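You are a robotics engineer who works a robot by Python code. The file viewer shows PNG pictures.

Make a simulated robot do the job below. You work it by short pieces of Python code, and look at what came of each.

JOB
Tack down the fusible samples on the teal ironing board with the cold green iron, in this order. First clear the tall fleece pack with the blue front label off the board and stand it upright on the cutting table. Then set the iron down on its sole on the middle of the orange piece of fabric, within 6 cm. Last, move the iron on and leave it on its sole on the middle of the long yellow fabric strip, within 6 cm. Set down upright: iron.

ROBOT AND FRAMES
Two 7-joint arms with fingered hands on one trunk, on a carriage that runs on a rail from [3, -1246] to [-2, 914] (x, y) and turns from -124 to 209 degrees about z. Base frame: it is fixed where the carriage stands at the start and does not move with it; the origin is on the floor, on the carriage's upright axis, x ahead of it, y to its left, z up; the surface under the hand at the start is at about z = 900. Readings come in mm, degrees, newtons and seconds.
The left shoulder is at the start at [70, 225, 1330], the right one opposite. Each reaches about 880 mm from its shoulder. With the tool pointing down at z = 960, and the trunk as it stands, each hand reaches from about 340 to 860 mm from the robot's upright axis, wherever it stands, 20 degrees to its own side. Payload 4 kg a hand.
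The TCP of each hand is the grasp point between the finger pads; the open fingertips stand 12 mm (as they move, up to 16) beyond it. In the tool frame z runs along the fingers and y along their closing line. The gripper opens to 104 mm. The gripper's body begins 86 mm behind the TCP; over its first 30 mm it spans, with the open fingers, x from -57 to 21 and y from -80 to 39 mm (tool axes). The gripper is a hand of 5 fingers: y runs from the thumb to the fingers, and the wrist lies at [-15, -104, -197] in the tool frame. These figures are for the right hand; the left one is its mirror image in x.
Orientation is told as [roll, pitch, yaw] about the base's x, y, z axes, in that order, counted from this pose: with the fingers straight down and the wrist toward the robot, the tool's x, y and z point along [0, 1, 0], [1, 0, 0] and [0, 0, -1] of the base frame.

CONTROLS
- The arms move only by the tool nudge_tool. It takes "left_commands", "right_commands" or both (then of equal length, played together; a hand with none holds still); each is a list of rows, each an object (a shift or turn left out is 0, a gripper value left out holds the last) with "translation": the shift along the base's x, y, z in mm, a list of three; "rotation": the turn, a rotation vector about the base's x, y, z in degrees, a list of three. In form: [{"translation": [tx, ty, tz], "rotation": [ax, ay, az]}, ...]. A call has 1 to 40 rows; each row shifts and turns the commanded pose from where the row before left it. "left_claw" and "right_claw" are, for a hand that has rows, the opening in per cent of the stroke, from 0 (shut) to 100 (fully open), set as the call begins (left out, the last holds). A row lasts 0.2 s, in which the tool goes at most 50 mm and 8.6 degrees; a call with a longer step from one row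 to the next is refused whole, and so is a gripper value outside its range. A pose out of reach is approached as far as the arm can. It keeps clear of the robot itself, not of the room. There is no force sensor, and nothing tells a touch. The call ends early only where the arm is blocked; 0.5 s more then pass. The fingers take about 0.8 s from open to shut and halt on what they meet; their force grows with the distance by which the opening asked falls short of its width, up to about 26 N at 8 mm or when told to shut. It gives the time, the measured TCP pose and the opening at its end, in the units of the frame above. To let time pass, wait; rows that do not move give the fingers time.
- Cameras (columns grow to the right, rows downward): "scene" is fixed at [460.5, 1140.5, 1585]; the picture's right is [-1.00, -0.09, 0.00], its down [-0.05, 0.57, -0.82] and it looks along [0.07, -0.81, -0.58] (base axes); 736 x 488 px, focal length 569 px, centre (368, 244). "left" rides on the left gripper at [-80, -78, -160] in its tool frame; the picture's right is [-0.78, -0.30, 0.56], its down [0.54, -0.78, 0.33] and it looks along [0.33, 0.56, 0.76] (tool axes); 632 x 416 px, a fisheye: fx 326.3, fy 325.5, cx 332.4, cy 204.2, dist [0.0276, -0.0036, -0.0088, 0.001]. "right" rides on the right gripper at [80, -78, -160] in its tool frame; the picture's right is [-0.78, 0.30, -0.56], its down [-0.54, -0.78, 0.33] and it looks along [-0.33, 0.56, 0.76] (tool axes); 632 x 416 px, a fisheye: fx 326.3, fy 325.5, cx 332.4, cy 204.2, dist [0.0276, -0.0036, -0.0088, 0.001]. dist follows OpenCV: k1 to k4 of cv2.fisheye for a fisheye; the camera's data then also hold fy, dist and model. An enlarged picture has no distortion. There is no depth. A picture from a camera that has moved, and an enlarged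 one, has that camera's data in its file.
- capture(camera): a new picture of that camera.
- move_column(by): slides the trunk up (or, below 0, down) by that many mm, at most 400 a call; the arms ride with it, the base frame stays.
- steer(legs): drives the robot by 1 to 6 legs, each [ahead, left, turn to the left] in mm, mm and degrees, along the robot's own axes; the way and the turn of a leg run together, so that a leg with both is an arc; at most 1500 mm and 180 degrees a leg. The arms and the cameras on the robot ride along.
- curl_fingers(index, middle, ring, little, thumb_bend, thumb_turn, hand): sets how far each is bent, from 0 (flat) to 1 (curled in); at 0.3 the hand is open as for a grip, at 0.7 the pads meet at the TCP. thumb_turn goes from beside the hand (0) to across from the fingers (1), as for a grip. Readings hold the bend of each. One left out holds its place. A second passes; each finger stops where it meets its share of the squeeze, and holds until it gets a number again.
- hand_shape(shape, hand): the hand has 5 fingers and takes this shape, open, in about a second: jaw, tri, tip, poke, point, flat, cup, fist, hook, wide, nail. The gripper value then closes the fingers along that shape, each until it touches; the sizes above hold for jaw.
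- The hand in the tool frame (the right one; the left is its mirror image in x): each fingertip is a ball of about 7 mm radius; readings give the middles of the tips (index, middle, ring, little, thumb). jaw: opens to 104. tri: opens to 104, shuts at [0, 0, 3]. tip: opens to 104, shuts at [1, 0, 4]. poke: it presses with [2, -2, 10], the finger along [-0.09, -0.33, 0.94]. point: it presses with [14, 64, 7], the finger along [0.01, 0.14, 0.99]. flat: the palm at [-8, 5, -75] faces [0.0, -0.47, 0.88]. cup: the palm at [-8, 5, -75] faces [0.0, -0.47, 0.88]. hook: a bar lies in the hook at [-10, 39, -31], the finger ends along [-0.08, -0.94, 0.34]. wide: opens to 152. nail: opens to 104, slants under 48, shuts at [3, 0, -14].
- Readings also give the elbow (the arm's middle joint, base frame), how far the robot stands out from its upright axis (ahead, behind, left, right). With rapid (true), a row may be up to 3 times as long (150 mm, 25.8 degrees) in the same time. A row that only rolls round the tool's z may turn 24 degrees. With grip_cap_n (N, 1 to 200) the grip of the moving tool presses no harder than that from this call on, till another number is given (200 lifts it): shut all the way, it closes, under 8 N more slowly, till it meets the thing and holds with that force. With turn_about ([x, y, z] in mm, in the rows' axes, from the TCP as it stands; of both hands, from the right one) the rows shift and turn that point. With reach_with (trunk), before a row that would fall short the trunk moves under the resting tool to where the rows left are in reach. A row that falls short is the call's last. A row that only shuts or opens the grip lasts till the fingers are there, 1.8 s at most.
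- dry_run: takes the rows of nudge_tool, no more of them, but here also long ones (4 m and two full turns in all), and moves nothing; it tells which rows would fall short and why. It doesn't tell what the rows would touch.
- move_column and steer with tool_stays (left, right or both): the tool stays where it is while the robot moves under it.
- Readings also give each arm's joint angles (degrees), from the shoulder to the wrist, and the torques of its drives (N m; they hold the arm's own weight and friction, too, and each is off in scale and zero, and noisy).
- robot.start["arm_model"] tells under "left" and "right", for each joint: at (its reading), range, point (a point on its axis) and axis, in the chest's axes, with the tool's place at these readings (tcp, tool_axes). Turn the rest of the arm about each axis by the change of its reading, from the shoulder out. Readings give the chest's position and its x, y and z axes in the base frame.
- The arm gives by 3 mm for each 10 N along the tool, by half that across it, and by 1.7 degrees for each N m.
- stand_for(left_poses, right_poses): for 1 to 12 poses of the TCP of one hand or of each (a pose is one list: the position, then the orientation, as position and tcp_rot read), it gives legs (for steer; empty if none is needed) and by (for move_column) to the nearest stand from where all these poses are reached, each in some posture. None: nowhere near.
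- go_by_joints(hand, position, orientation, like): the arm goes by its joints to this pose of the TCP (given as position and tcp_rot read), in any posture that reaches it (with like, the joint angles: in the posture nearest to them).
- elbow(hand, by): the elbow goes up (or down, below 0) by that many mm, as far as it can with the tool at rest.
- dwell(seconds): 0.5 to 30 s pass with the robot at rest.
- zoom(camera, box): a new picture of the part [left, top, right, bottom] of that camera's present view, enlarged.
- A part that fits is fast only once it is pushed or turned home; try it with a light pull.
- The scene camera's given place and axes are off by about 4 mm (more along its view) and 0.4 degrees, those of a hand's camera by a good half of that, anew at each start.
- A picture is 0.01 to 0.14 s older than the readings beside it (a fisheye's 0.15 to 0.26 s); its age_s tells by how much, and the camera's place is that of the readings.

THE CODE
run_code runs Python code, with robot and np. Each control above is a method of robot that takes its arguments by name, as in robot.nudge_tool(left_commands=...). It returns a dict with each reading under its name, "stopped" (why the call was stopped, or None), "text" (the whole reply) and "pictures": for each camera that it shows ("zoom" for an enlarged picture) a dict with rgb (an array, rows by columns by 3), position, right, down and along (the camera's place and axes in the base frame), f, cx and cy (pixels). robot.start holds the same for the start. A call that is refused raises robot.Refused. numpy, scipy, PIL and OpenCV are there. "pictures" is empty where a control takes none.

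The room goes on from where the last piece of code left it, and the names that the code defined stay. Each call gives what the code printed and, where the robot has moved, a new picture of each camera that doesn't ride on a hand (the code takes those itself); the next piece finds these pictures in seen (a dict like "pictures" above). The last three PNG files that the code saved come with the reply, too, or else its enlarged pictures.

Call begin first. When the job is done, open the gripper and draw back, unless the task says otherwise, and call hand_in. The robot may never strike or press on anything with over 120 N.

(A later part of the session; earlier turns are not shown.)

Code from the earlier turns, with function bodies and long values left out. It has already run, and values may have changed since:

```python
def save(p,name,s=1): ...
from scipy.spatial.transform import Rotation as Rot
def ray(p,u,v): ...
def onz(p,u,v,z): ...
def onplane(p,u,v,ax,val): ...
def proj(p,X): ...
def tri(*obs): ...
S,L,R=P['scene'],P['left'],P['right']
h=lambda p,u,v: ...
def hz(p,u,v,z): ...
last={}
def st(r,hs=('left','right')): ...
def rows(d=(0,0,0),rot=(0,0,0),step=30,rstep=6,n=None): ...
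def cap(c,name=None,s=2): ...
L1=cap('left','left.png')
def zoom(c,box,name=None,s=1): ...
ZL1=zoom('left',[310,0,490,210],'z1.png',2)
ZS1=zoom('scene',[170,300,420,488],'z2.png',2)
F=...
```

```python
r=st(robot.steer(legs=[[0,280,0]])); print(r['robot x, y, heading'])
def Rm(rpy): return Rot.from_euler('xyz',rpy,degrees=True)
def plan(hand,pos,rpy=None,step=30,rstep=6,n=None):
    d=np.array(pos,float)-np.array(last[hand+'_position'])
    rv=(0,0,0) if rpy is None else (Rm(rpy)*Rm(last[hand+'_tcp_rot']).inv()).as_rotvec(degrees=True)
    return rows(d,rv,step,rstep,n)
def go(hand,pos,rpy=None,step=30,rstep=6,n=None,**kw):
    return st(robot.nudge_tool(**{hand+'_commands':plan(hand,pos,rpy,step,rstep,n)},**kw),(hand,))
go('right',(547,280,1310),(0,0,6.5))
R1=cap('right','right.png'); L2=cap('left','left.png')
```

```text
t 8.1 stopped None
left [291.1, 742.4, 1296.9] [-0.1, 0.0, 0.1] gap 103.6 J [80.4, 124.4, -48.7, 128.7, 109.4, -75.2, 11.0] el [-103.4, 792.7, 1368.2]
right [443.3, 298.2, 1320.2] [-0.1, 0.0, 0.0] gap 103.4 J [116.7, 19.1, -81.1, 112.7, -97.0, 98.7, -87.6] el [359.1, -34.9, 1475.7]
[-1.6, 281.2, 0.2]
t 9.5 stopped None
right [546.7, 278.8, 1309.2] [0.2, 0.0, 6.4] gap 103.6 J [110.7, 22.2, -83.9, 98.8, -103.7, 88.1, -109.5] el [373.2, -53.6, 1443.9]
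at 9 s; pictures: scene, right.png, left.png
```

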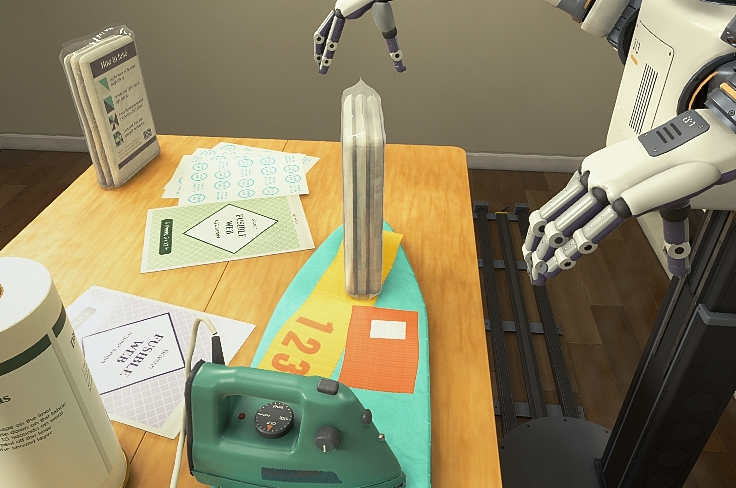

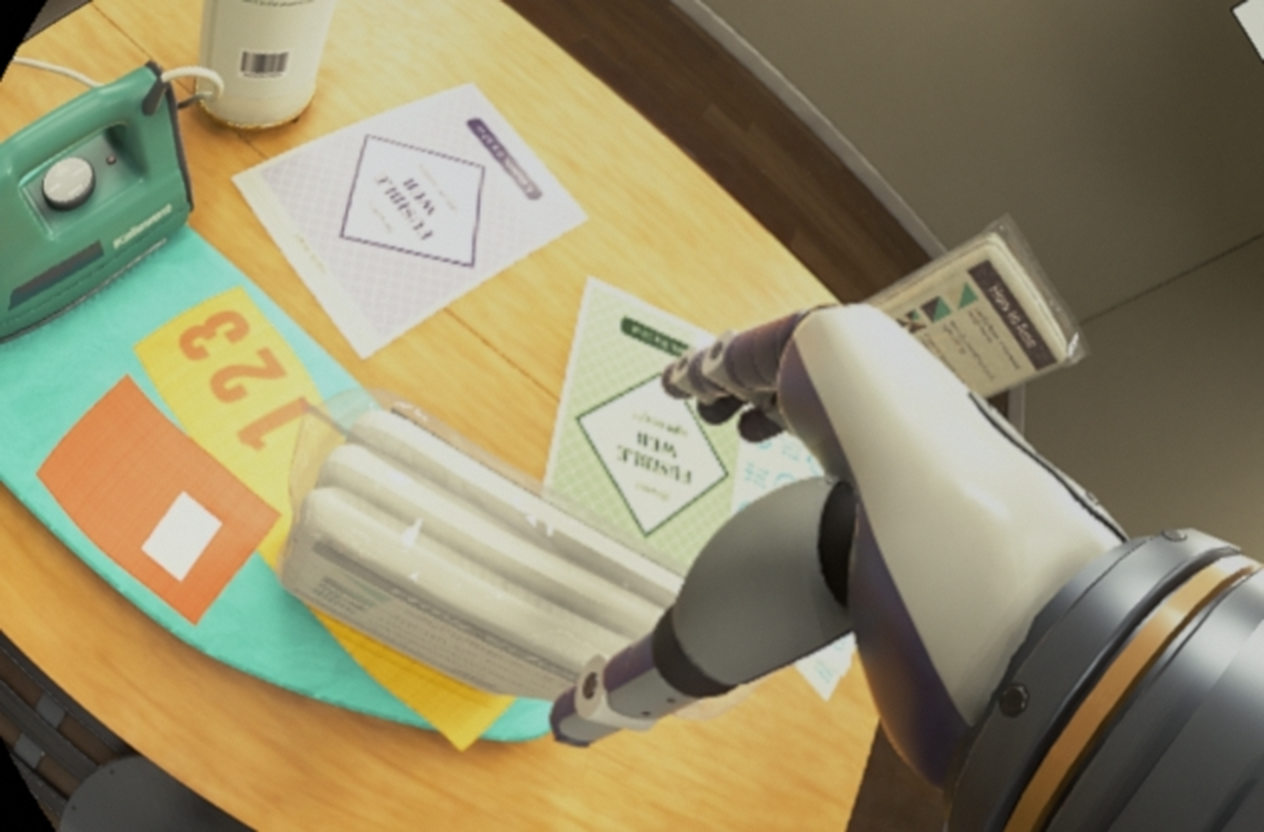

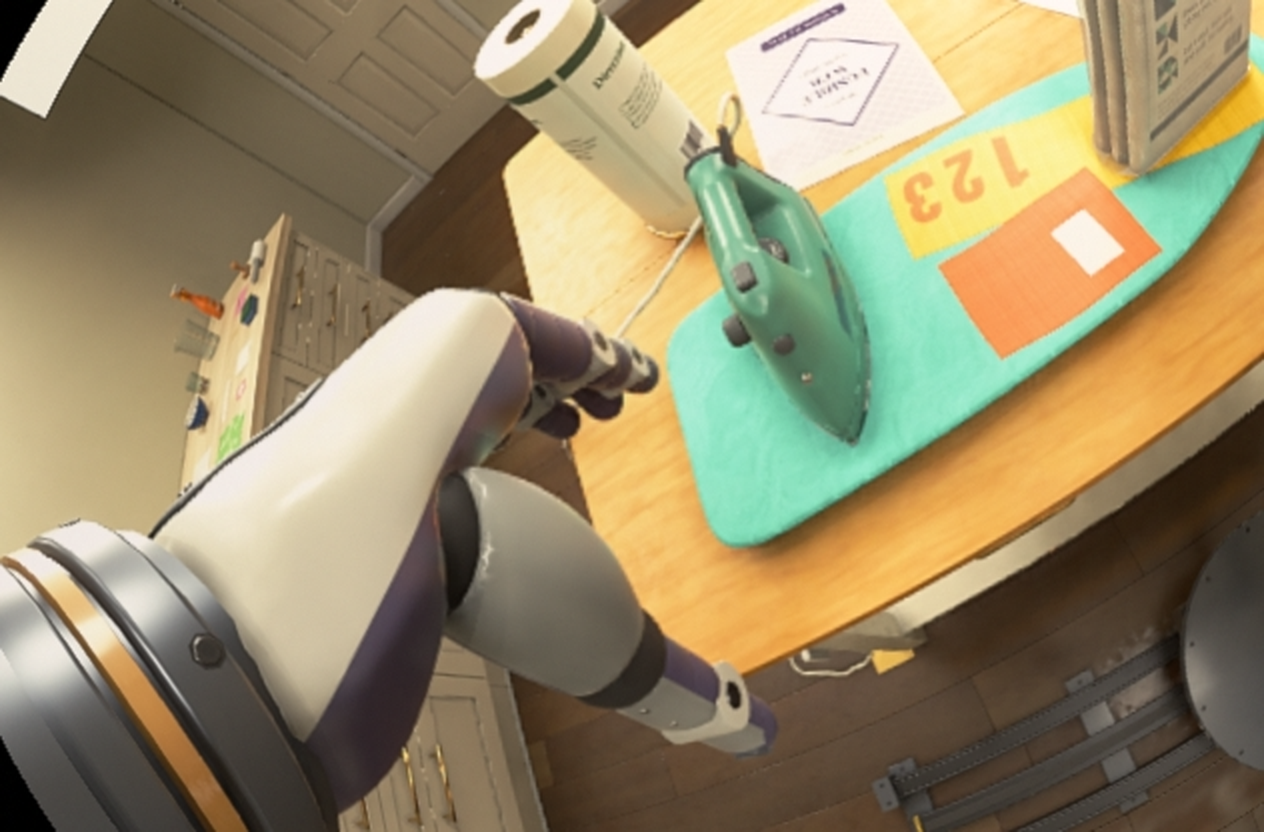

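```python
for q in [(320,495),(345,450),(370,415),(480,540),(620,625),(560,630),(640,570)]:
    print(q,hz(R1,*q,1228))
print('label corner',tri(h(L,690,130),h(R,96,30),h(R1,316,541)))
print('orange',[hz(R1,*q,929.5) for q in [(130,376),(37,473),(196,624),(279,516)]])
print('iron', tri(h(ZS1,324,192),h(ZL1,432,320),h(R1,160,82)))
ZR1=zoom('right',[0,10,130,180],'z1.png',2)
```

```text
(320, 495) [ 517.04  365.3  1228.  ]
(345, 450) [ 536.63  368.22 1228.  ]
(370, 415) [ 553.99  369.19 1228.  ]
(480, 540) [ 540.61  306.37 1228.  ]
(620, 625) [ 544.6  237.4 1228. ]
(560, 630) [ 528.6  260.  1228. ]
(640, 570) [ 570.85  240.24 1228.  ]
label corner (array([ 505.5 ,  356.65, 1214.03]), [1.1, 1.1, 0.6])
orange [array([556.83, 573.94, 929.5 ]), array([445.15, 580.91, 929.5 ]), array([442.26, 404.96, 929.5 ]), array([551.36, 401.4 , 929.5 ])]
iron (array([ 684.48,  666.17, 1102.05]), [1.0, 2.4, 3.1])
at 9 s; pictures: z1.png
```

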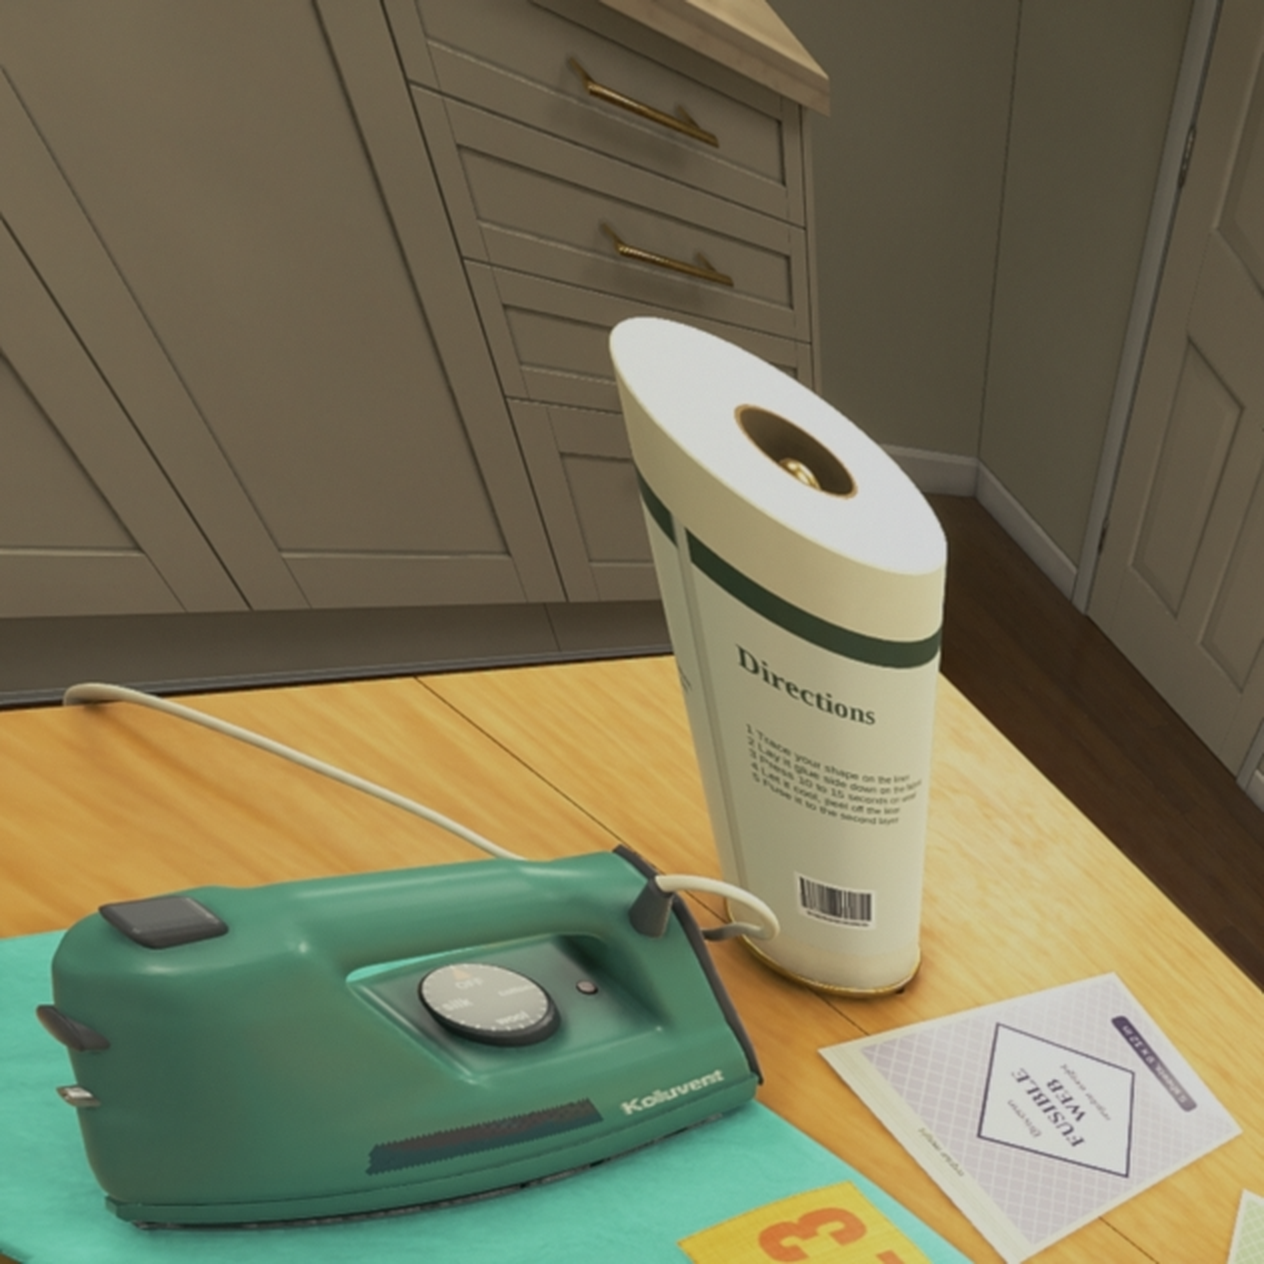

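```python
print('dial',tri(h(ZS1,625,608),h(ZR1,487,1001)),'lamp',tri(h(ZS1,459,601),h(ZR1,587,987)),'button',tri(h(ZS1,908,441),h(ZR1,163,915)))
go('right',(545,281,1250),(0,0,6.3),step=20)
go('right',(545,281,1193),(0,0,6.3),step=15)
R2=cap('right','right.png'); z=zoom('scene',[270,0,460,160],'z1.png')
```

```text
dial (array([ 612.15,  707.37, 1013.8 ]), [1.9, 1.9]) lamp (array([ 655.17,  702.54, 1005.72]), [1.0, 1.0]) button (array([ 542.17,  715.96, 1089.33]), [0.5, 0.5])
t 10.5 stopped None
right [546.8, 279.1, 1249.4] [-0.3, 0.0, 6.4] gap 103.6 J [106.0, 23.0, -87.7, 103.6, -109.4, 85.2, -105.0] el [378.8, -59.6, 1413.9]
t 11.7 stopped None
right [544.0, 282.3, 1194.2] [0.3, 0.0, 6.4] gap 103.6 J [101.1, 23.5, -91.3, 106.7, -115.6, 81.9, -100.5] el [385.4, -62.0, 1385.5]
at 12 s; pictures: scene, right.png, z1.png
```

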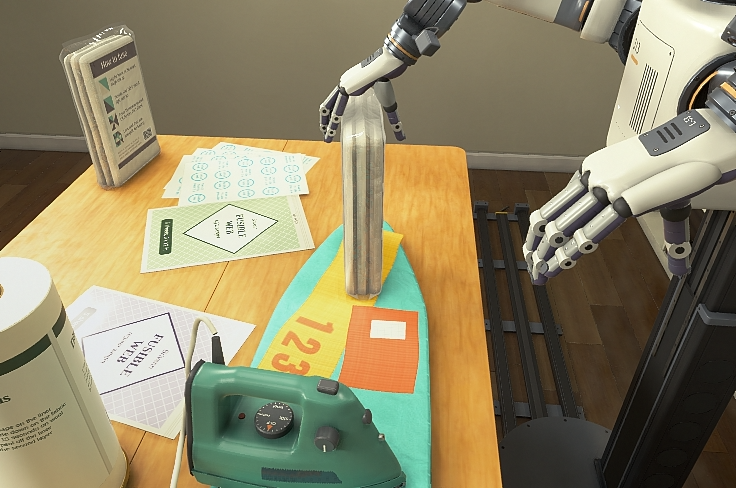

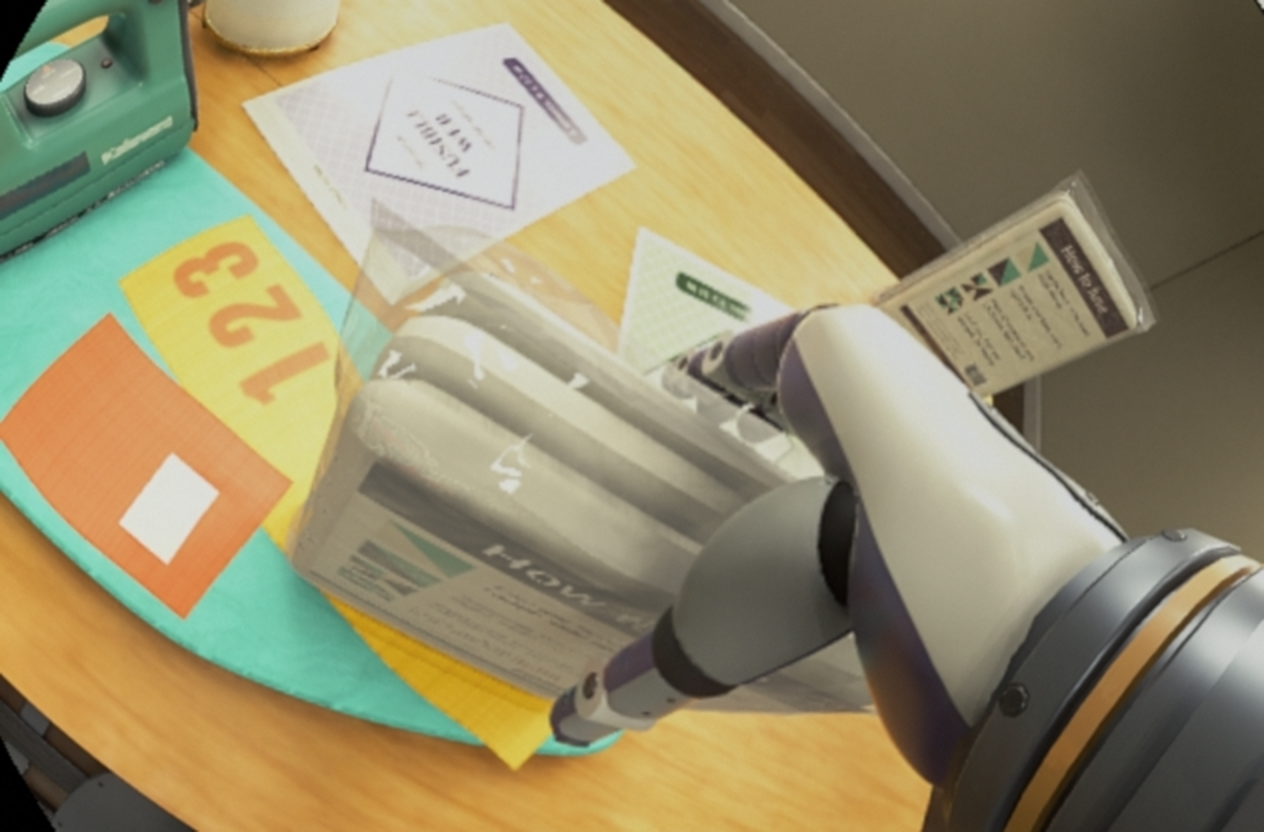

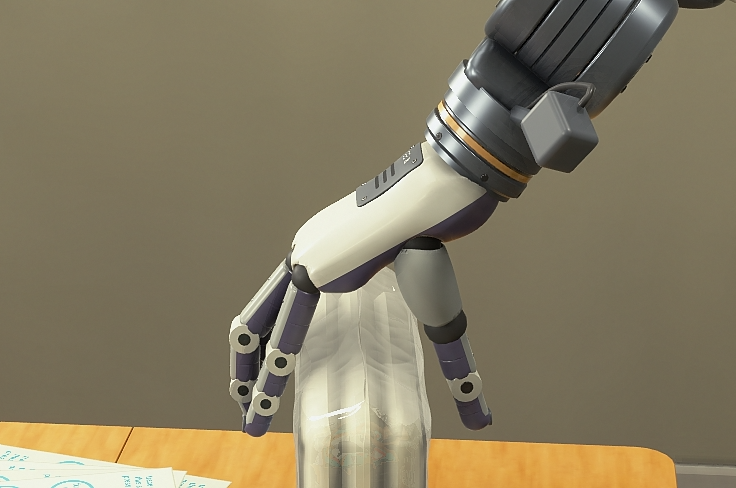

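```python
r=st(robot.nudge_tool(right_commands=[{}],right_claw=66),('right',))
r=st(robot.nudge_tool(right_commands=[{}],right_claw=0,grip_cap_n=14),('right',))
print(r['right_bend'],r['right_fingertips'],r['right_joint torques'])
R3=cap('right','right.png'); z=zoom('scene',[200,20,530,330],'z1.png')
```

```text
t 12.8 stopped None
right [543.8, 282.2, 1194.2] [0.3, 0.0, 6.4] gap 70.2 J [101.1, 23.5, -91.3, 106.7, -115.6, 81.9, -100.5] el [385.4, -62.0, 1385.5]
t 14.0 stopped None
right [543.8, 282.2, 1194.1] [0.3, 0.0, 6.4] gap 57.7 J [101.1, 23.5, -91.3, 106.8, -115.6, 81.8, -100.5] el [385.4, -62.0, 1385.5]
[0.53, 0.53, 0.54, 0.56, 0.43, 0.99] [[6.3, 29.0, 4.3], [-10.9, 28.9, 3.9], [-27.2, 29.2, 1.6], [-43.0, 27.8, -12.2], [0.7, -44.7, 3.5]] [17.98, 0.5, 8.91, -0.53, -0.6, 0.08, -0.1]
at 15 s; pictures: scene, right.png, z1.png
```

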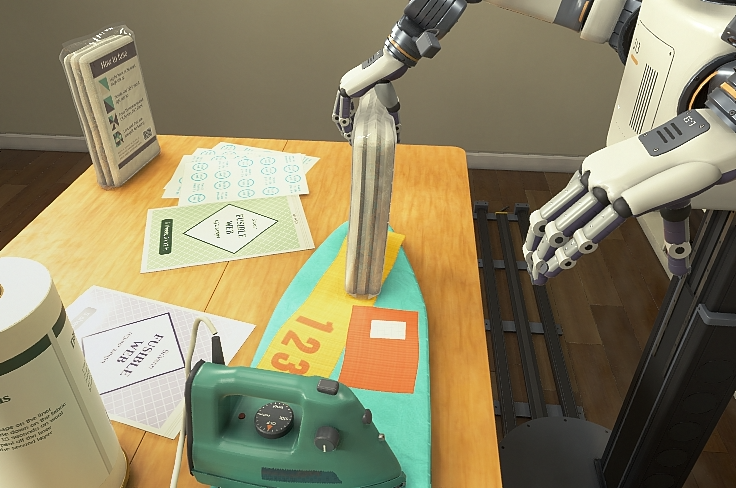

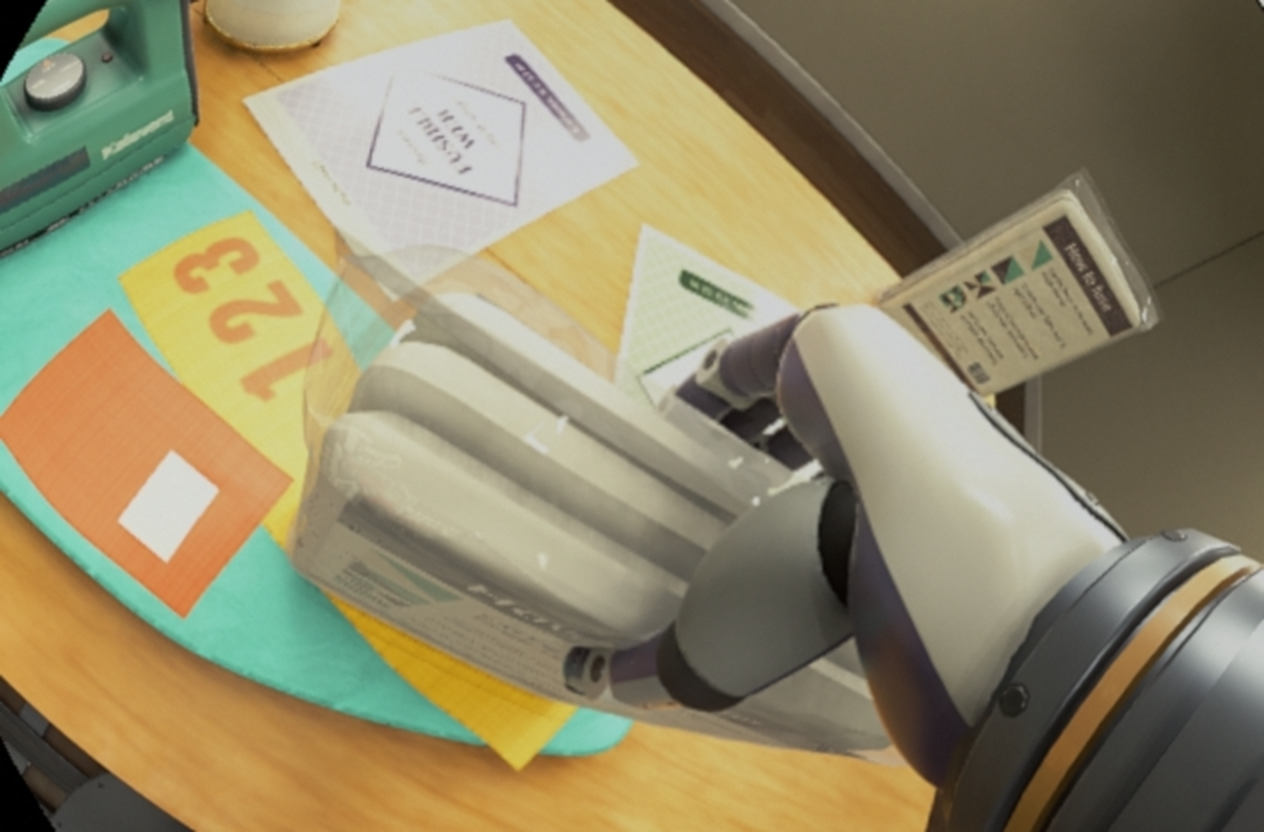

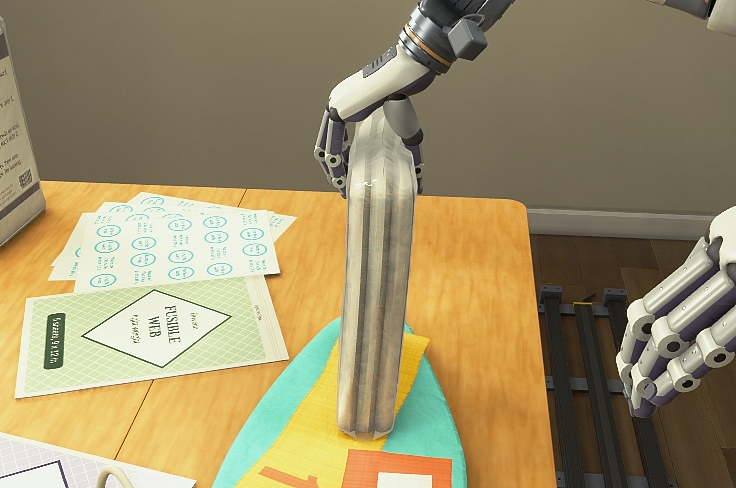

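```python
r=st(robot.nudge_tool(right_commands=rows((0,0,20),step=7)+rows((0,0,40),step=14)),('right',))
print(r['right_bend'],r['right_fingertips'],r['right_joint torques'])
R4=cap('right','right.png'); Z4=zoom('scene',[200,20,530,330],'z1.png',2)
```

```text
t 17.8 stopped None
right [543.2, 283.1, 1253.1] [0.3, 0.0, 6.4] gap 15.2 J [106.2, 22.9, -87.1, 103.9, -109.1, 85.4, -104.3] el [376.4, -60.5, 1417.5]
[0.69, 0.7, 0.7, 0.7, 0.55, 0.98] [[2.4, 4.8, 5.7], [-11.3, 3.7, 7.2], [-26.7, 7.7, -0.6], [-44.4, 6.4, -11.5], [3.7, -39.3, 2.9]] [18.84, -0.36, 9.62, -1.32, -0.56, 0.04, -0.12]
at 18 s; pictures: scene, right.png, z1.png
```

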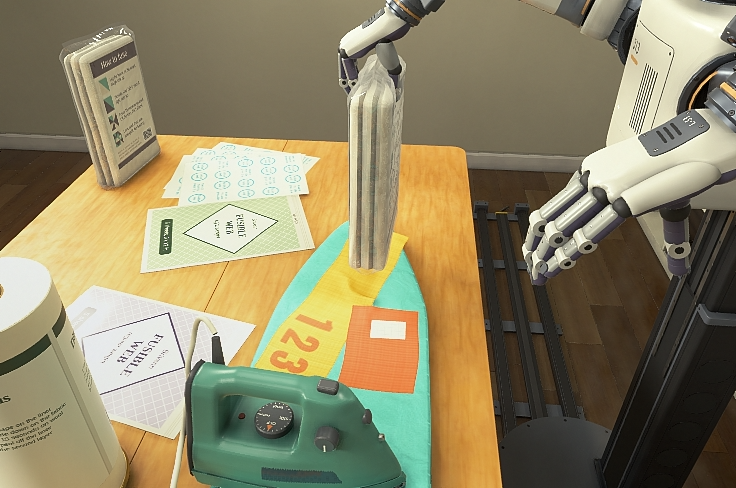

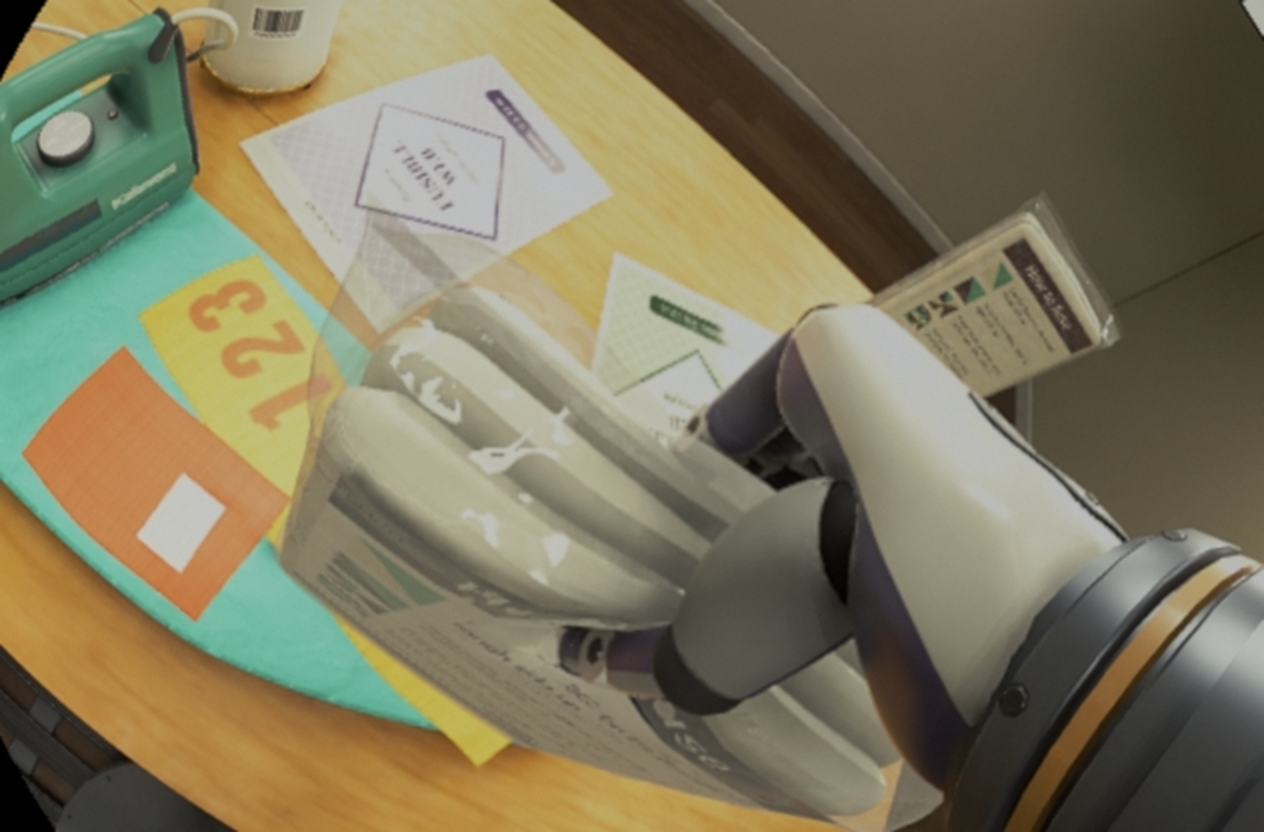

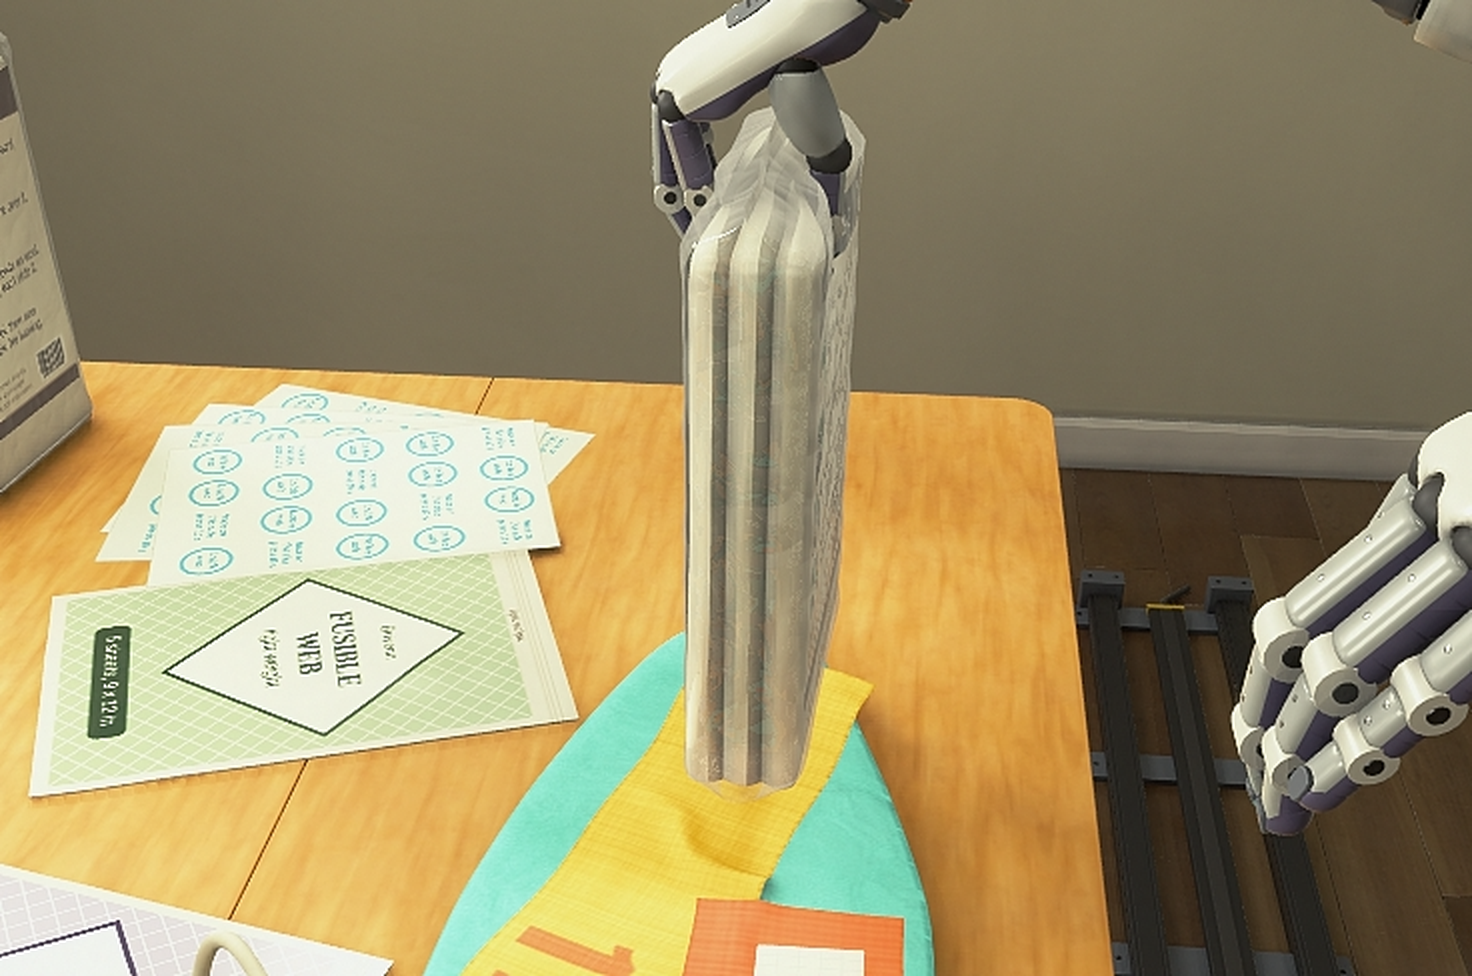

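```python
for q in [(690,262),(828,265),(688,770),(800,778),(745,785)]:
    print(q,onplane(*h(Z4,*q),1,375))
r=go('right',(530,-90,1253),(0,0,6.4),step=22)
print(r['right_bend'],r['right_fingertips'])
R5=cap('right','right.png'); Z5=zoom('scene',[260,0,500,240],'z1.png',2); L5=cap('left','left.png')
```

```text
(690, 262) [ 552.83  375.   1285.83]
(828, 265) [ 490.97  375.   1286.54]
(688, 770) [559.09 375.   999.84]
(800, 778) [498.45 375.   998.47]
(745, 785) [528.17 375.   991.7 ]
t 22.1 stopped None
right [530.6, -90.5, 1254.1] [-0.1, -0.1, 6.4] gap 14.5 J [102.6, 76.8, -82.6, 109.0, -97.4, 74.5, -152.8] el [164.7, -271.6, 1352.8]
[0.69, 0.7, 0.7, 0.7, 0.55, 0.98] [[2.6, 4.6, 3.3], [-11.3, 3.7, 7.2], [-26.7, 7.7, -0.6], [-44.4, 6.4, -11.5], [3.7, -39.3, 2.9]]
at 22 s; pictures: scene, right.png, z1.png, left.png
```

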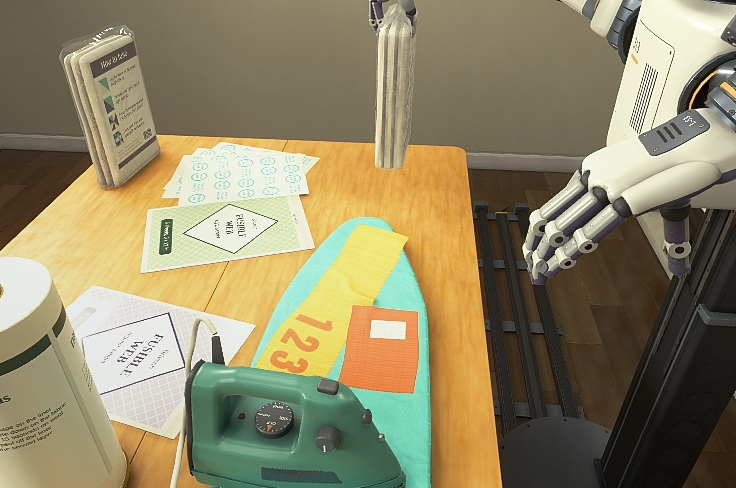

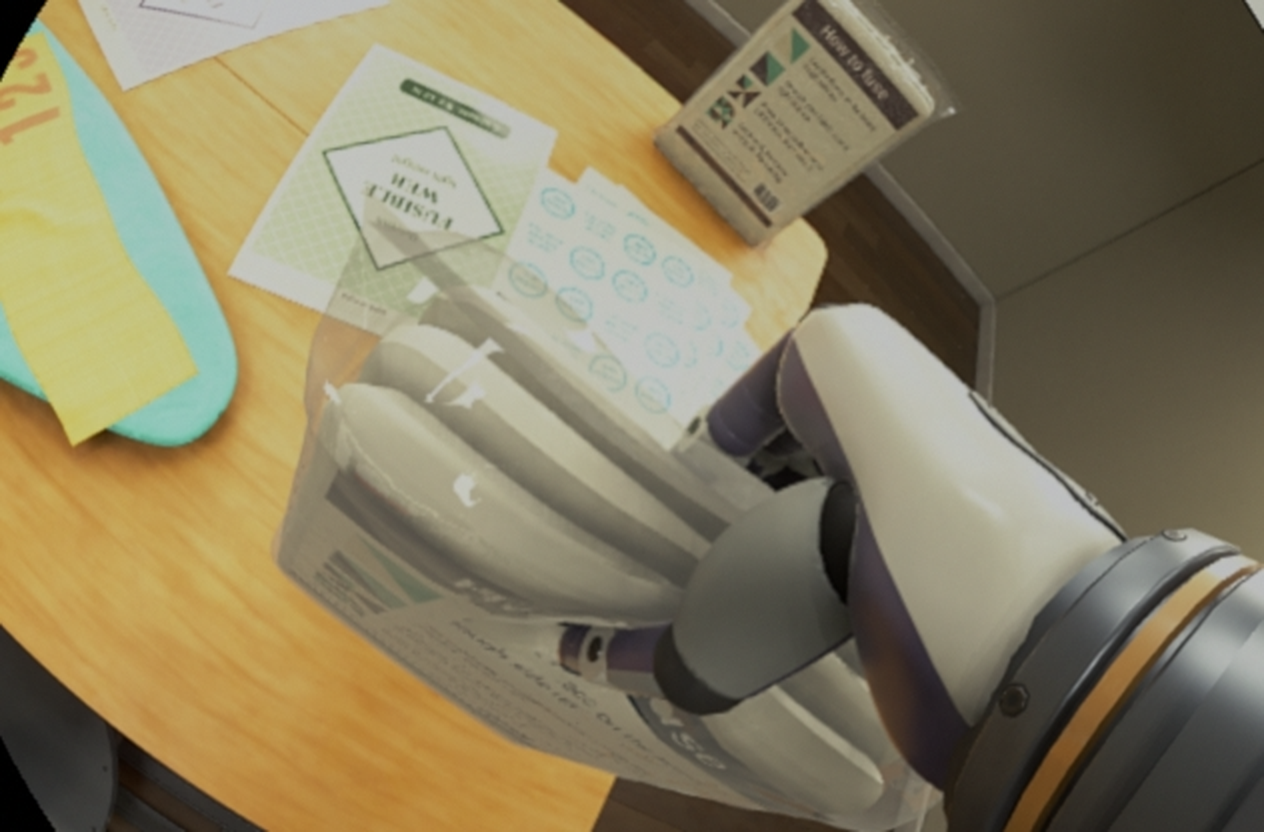

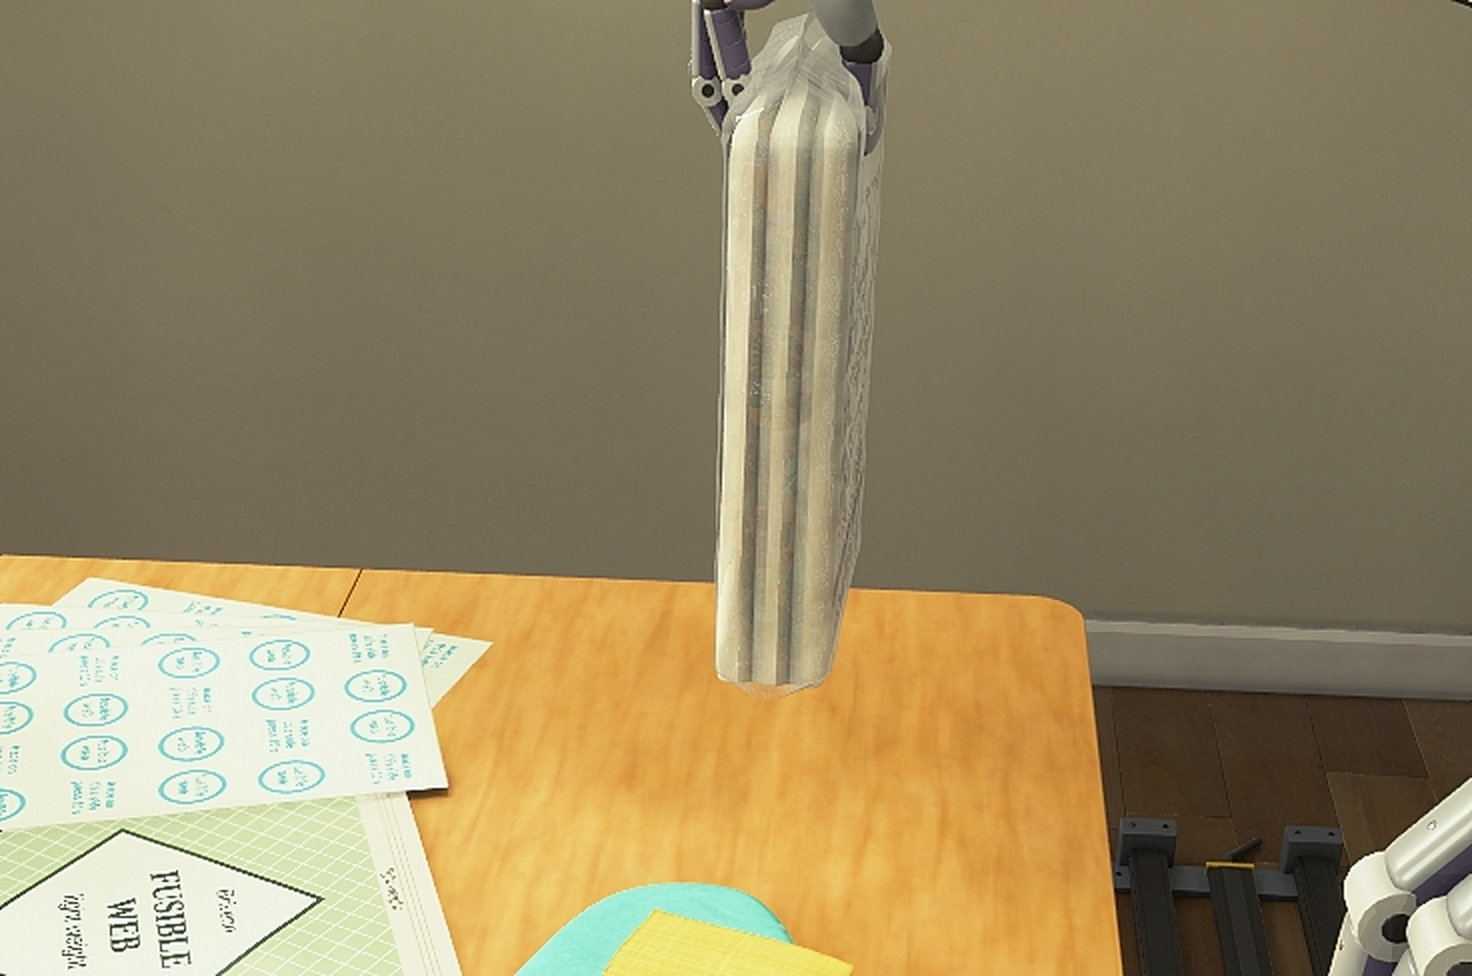

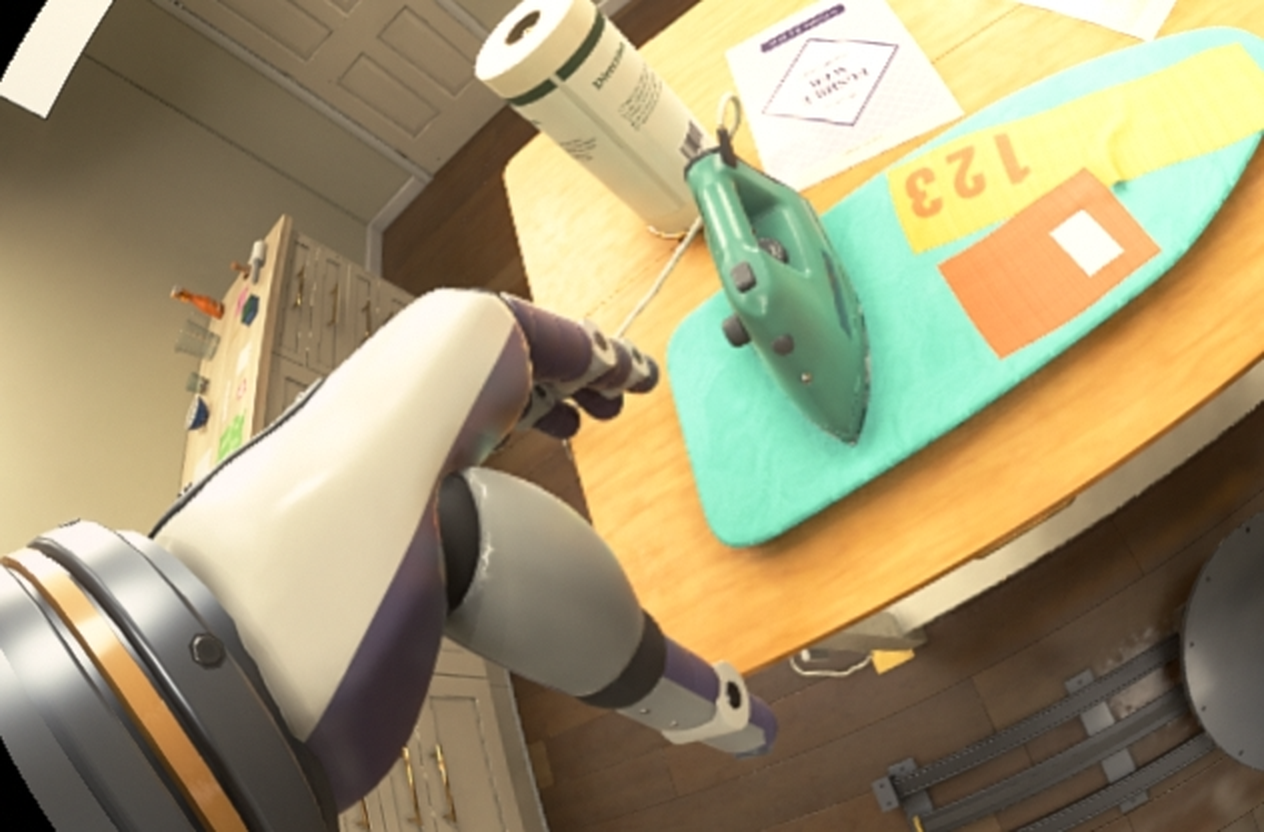

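```python
for q in [(728,145),(860,148),(716,675),(828,680),(770,684)]:
    print(q,onplane(*h(Z5,*q),1,2))
print('board tip',hz(Z5,690,884,927), hz(R5,200,435,927))
r=go('right',(530,-90,1180),(0,-1.0,6.4),step=15)
print(r['right_bend'],r['right_fingertips'],r['right_joint torques'])
R6=cap('right','right.png'); Z6=zoom('scene',[270,10,510,240],'z1.png',2)
```

```text
(728, 145) [ 541.01    2.   1279.11]
(860, 148) [ 477.79    2.   1279.2 ]
(716, 675) [544.78   2.   995.51]
(828, 680) [483.17   2.   995.24]
(770, 684) [514.94   2.   991.34]
board tip [549.78 109.23 927.  ] [536.16 108.9  927.  ]
t 23.6 stopped None
right [530.0, -91.1, 1180.4] [-0.2, -1.0, 6.4] gap 14.5 J [94.2, 79.9, -86.0, 113.0, -104.4, 63.5, -149.9] el [149.6, -273.9, 1332.7]
[0.69, 0.7, 0.7, 0.7, 0.55, 0.98] [[2.6, 4.6, 3.3], [-11.3, 3.7, 7.2], [-26.7, 7.7, -0.6], [-44.4, 6.4, -11.5], [3.7, -39.3, 2.9]] [11.38, -1.01, 9.72, 0.32, -0.31, -0.57, -0.03]
at 24 s; pictures: scene, right.png, z1.png
```

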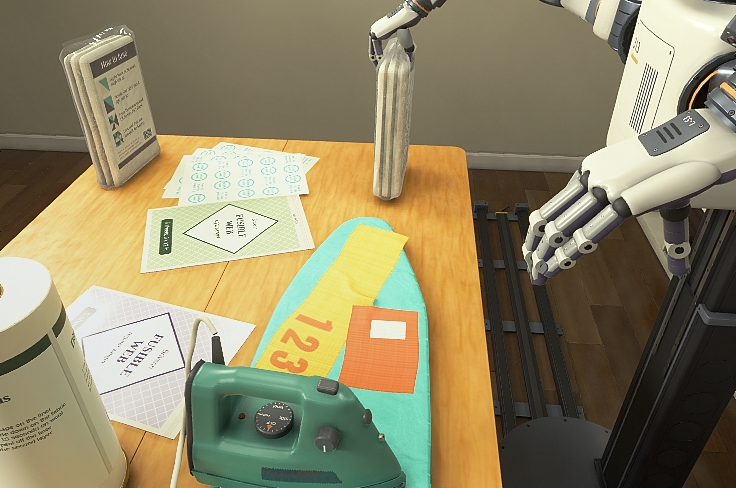

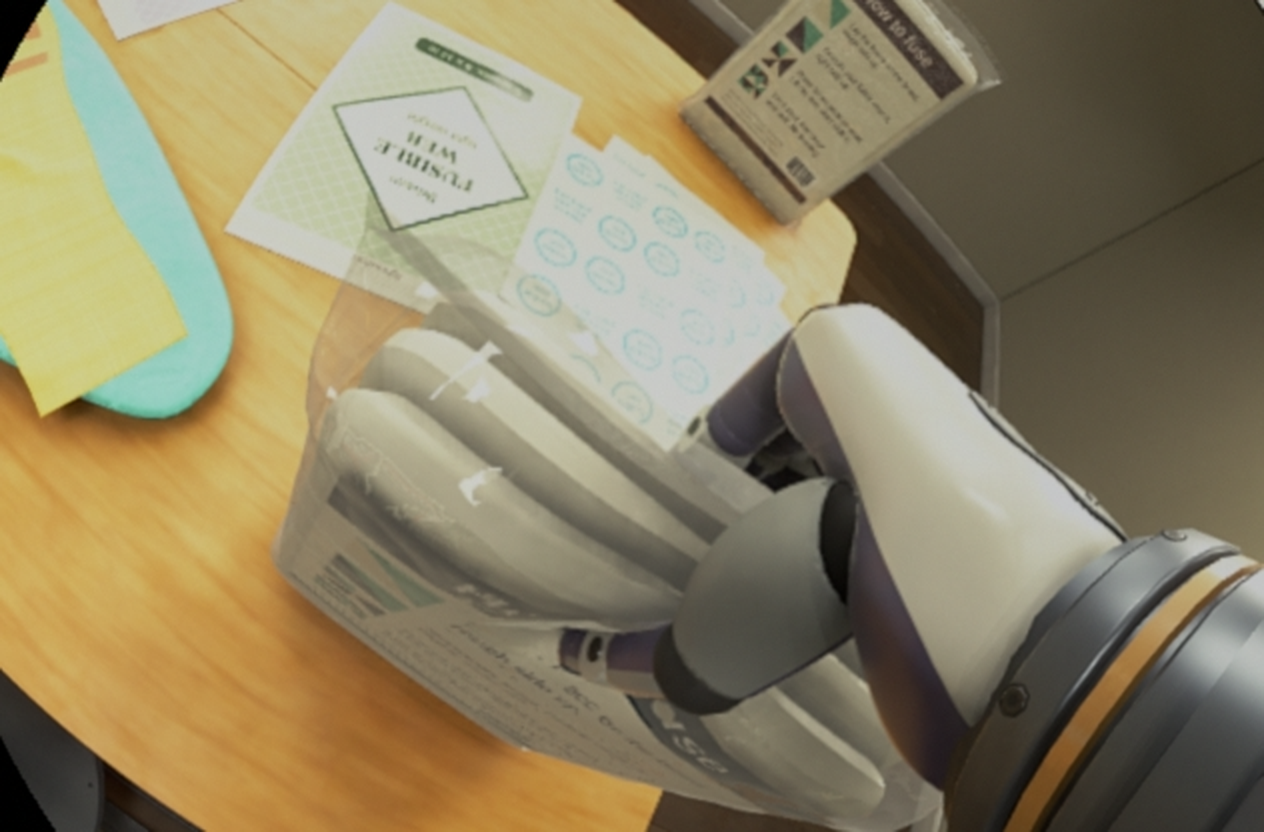

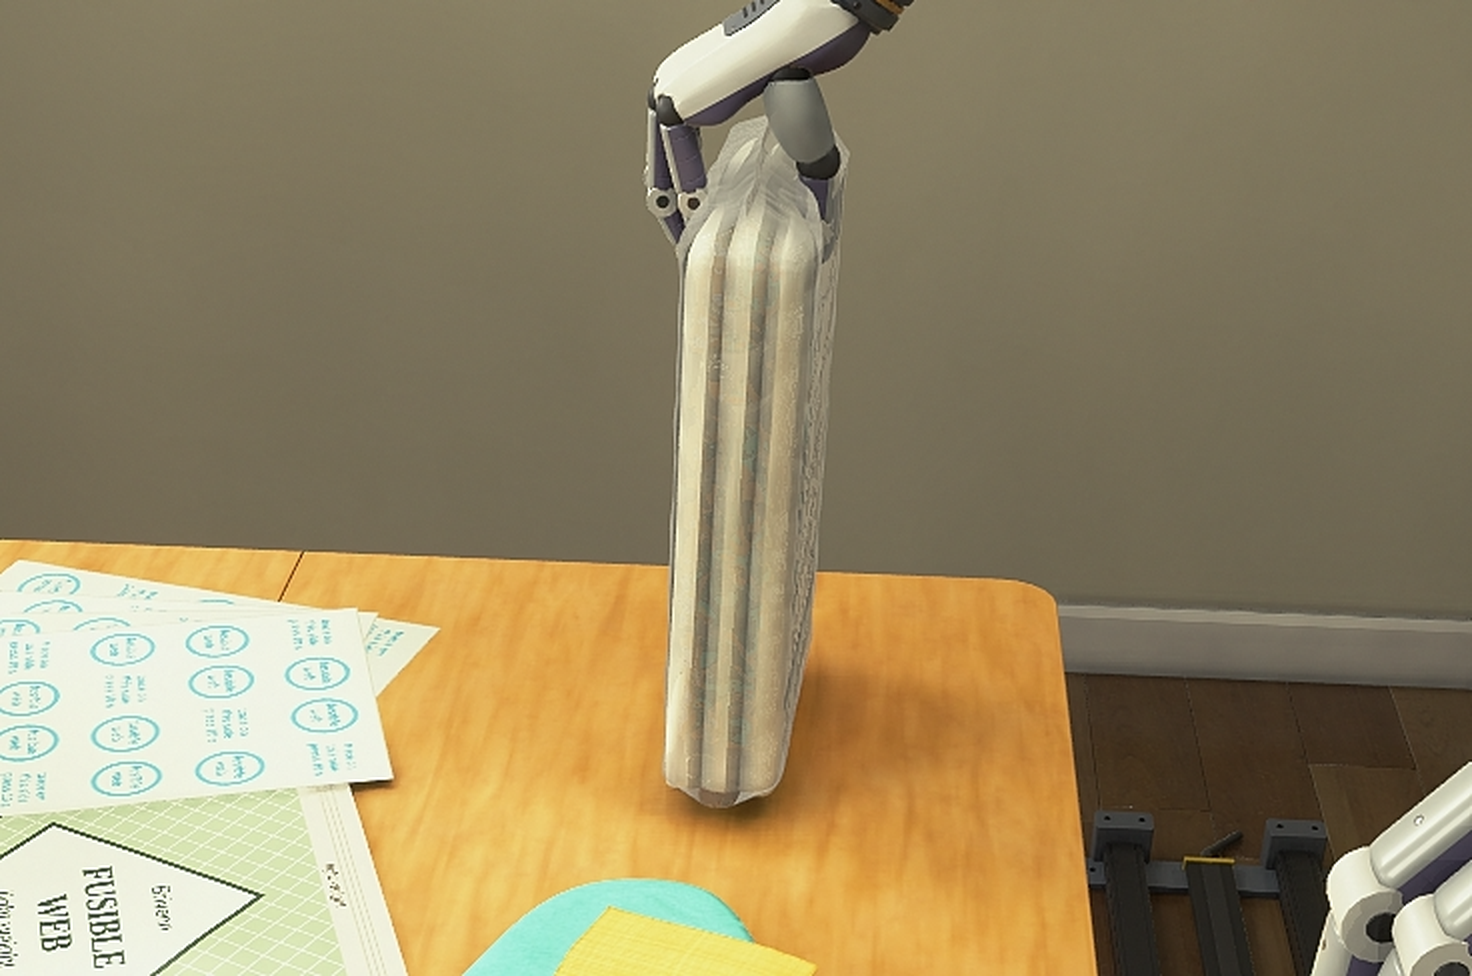

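```python
for q in [(686,262),(817,265),(666,780),(780,785),(722,792)]:
    print(q,onplane(*h(Z6,*q),1,2))
r=go('right',(530,-90,1174),(0,1.0,6.4),n=3)
Z7=zoom('scene',[270,10,510,240],'z1.png',2)
r=go('right',(530,-90,1162),(0,1.0,6.4),n=4)
print(r['right_bend'],r['right_fingertips'],r['right_joint torques'])
R6=cap('right','right.png'); Z8=zoom('scene',[270,10,510,240],'z2.png',2)
```

```text
(686, 262) [ 539.89    2.   1208.24]
(817, 265) [ 477.57    2.   1208.61]
(666, 780) [547.9    2.   923.71]
(780, 785) [485.83   2.   923.73]
(722, 792) [517.24   2.   917.73]
t 24.7 stopped None
right [529.4, -88.1, 1173.2] [0.1, 1.1, 6.4] gap 14.5 J [93.8, 78.7, -86.3, 112.0, -103.6, 64.9, -150.1] el [159.2, -270.1, 1333.3]
t 26.4 stopped None
right [530.1, -89.5, 1162.6] [0.1, 1.1, 6.4] gap 14.5 J [92.6, 78.9, -86.8, 112.0, -104.6, 63.4, -149.8] el [155.9, -273.9, 1334.2]
[0.69, 0.7, 0.7, 0.7, 0.55, 0.98] [[2.6, 4.6, 3.3], [-11.3, 3.7, 7.2], [-26.7, 7.7, -0.6], [-44.4, 6.4, -11.5], [3.7, -39.3, 2.9]] [11.39, -0.81, 8.94, 0.07, -0.12, -0.48, -0.16]
at 26 s; pictures: scene, z1.png, right.png, z2.png
```

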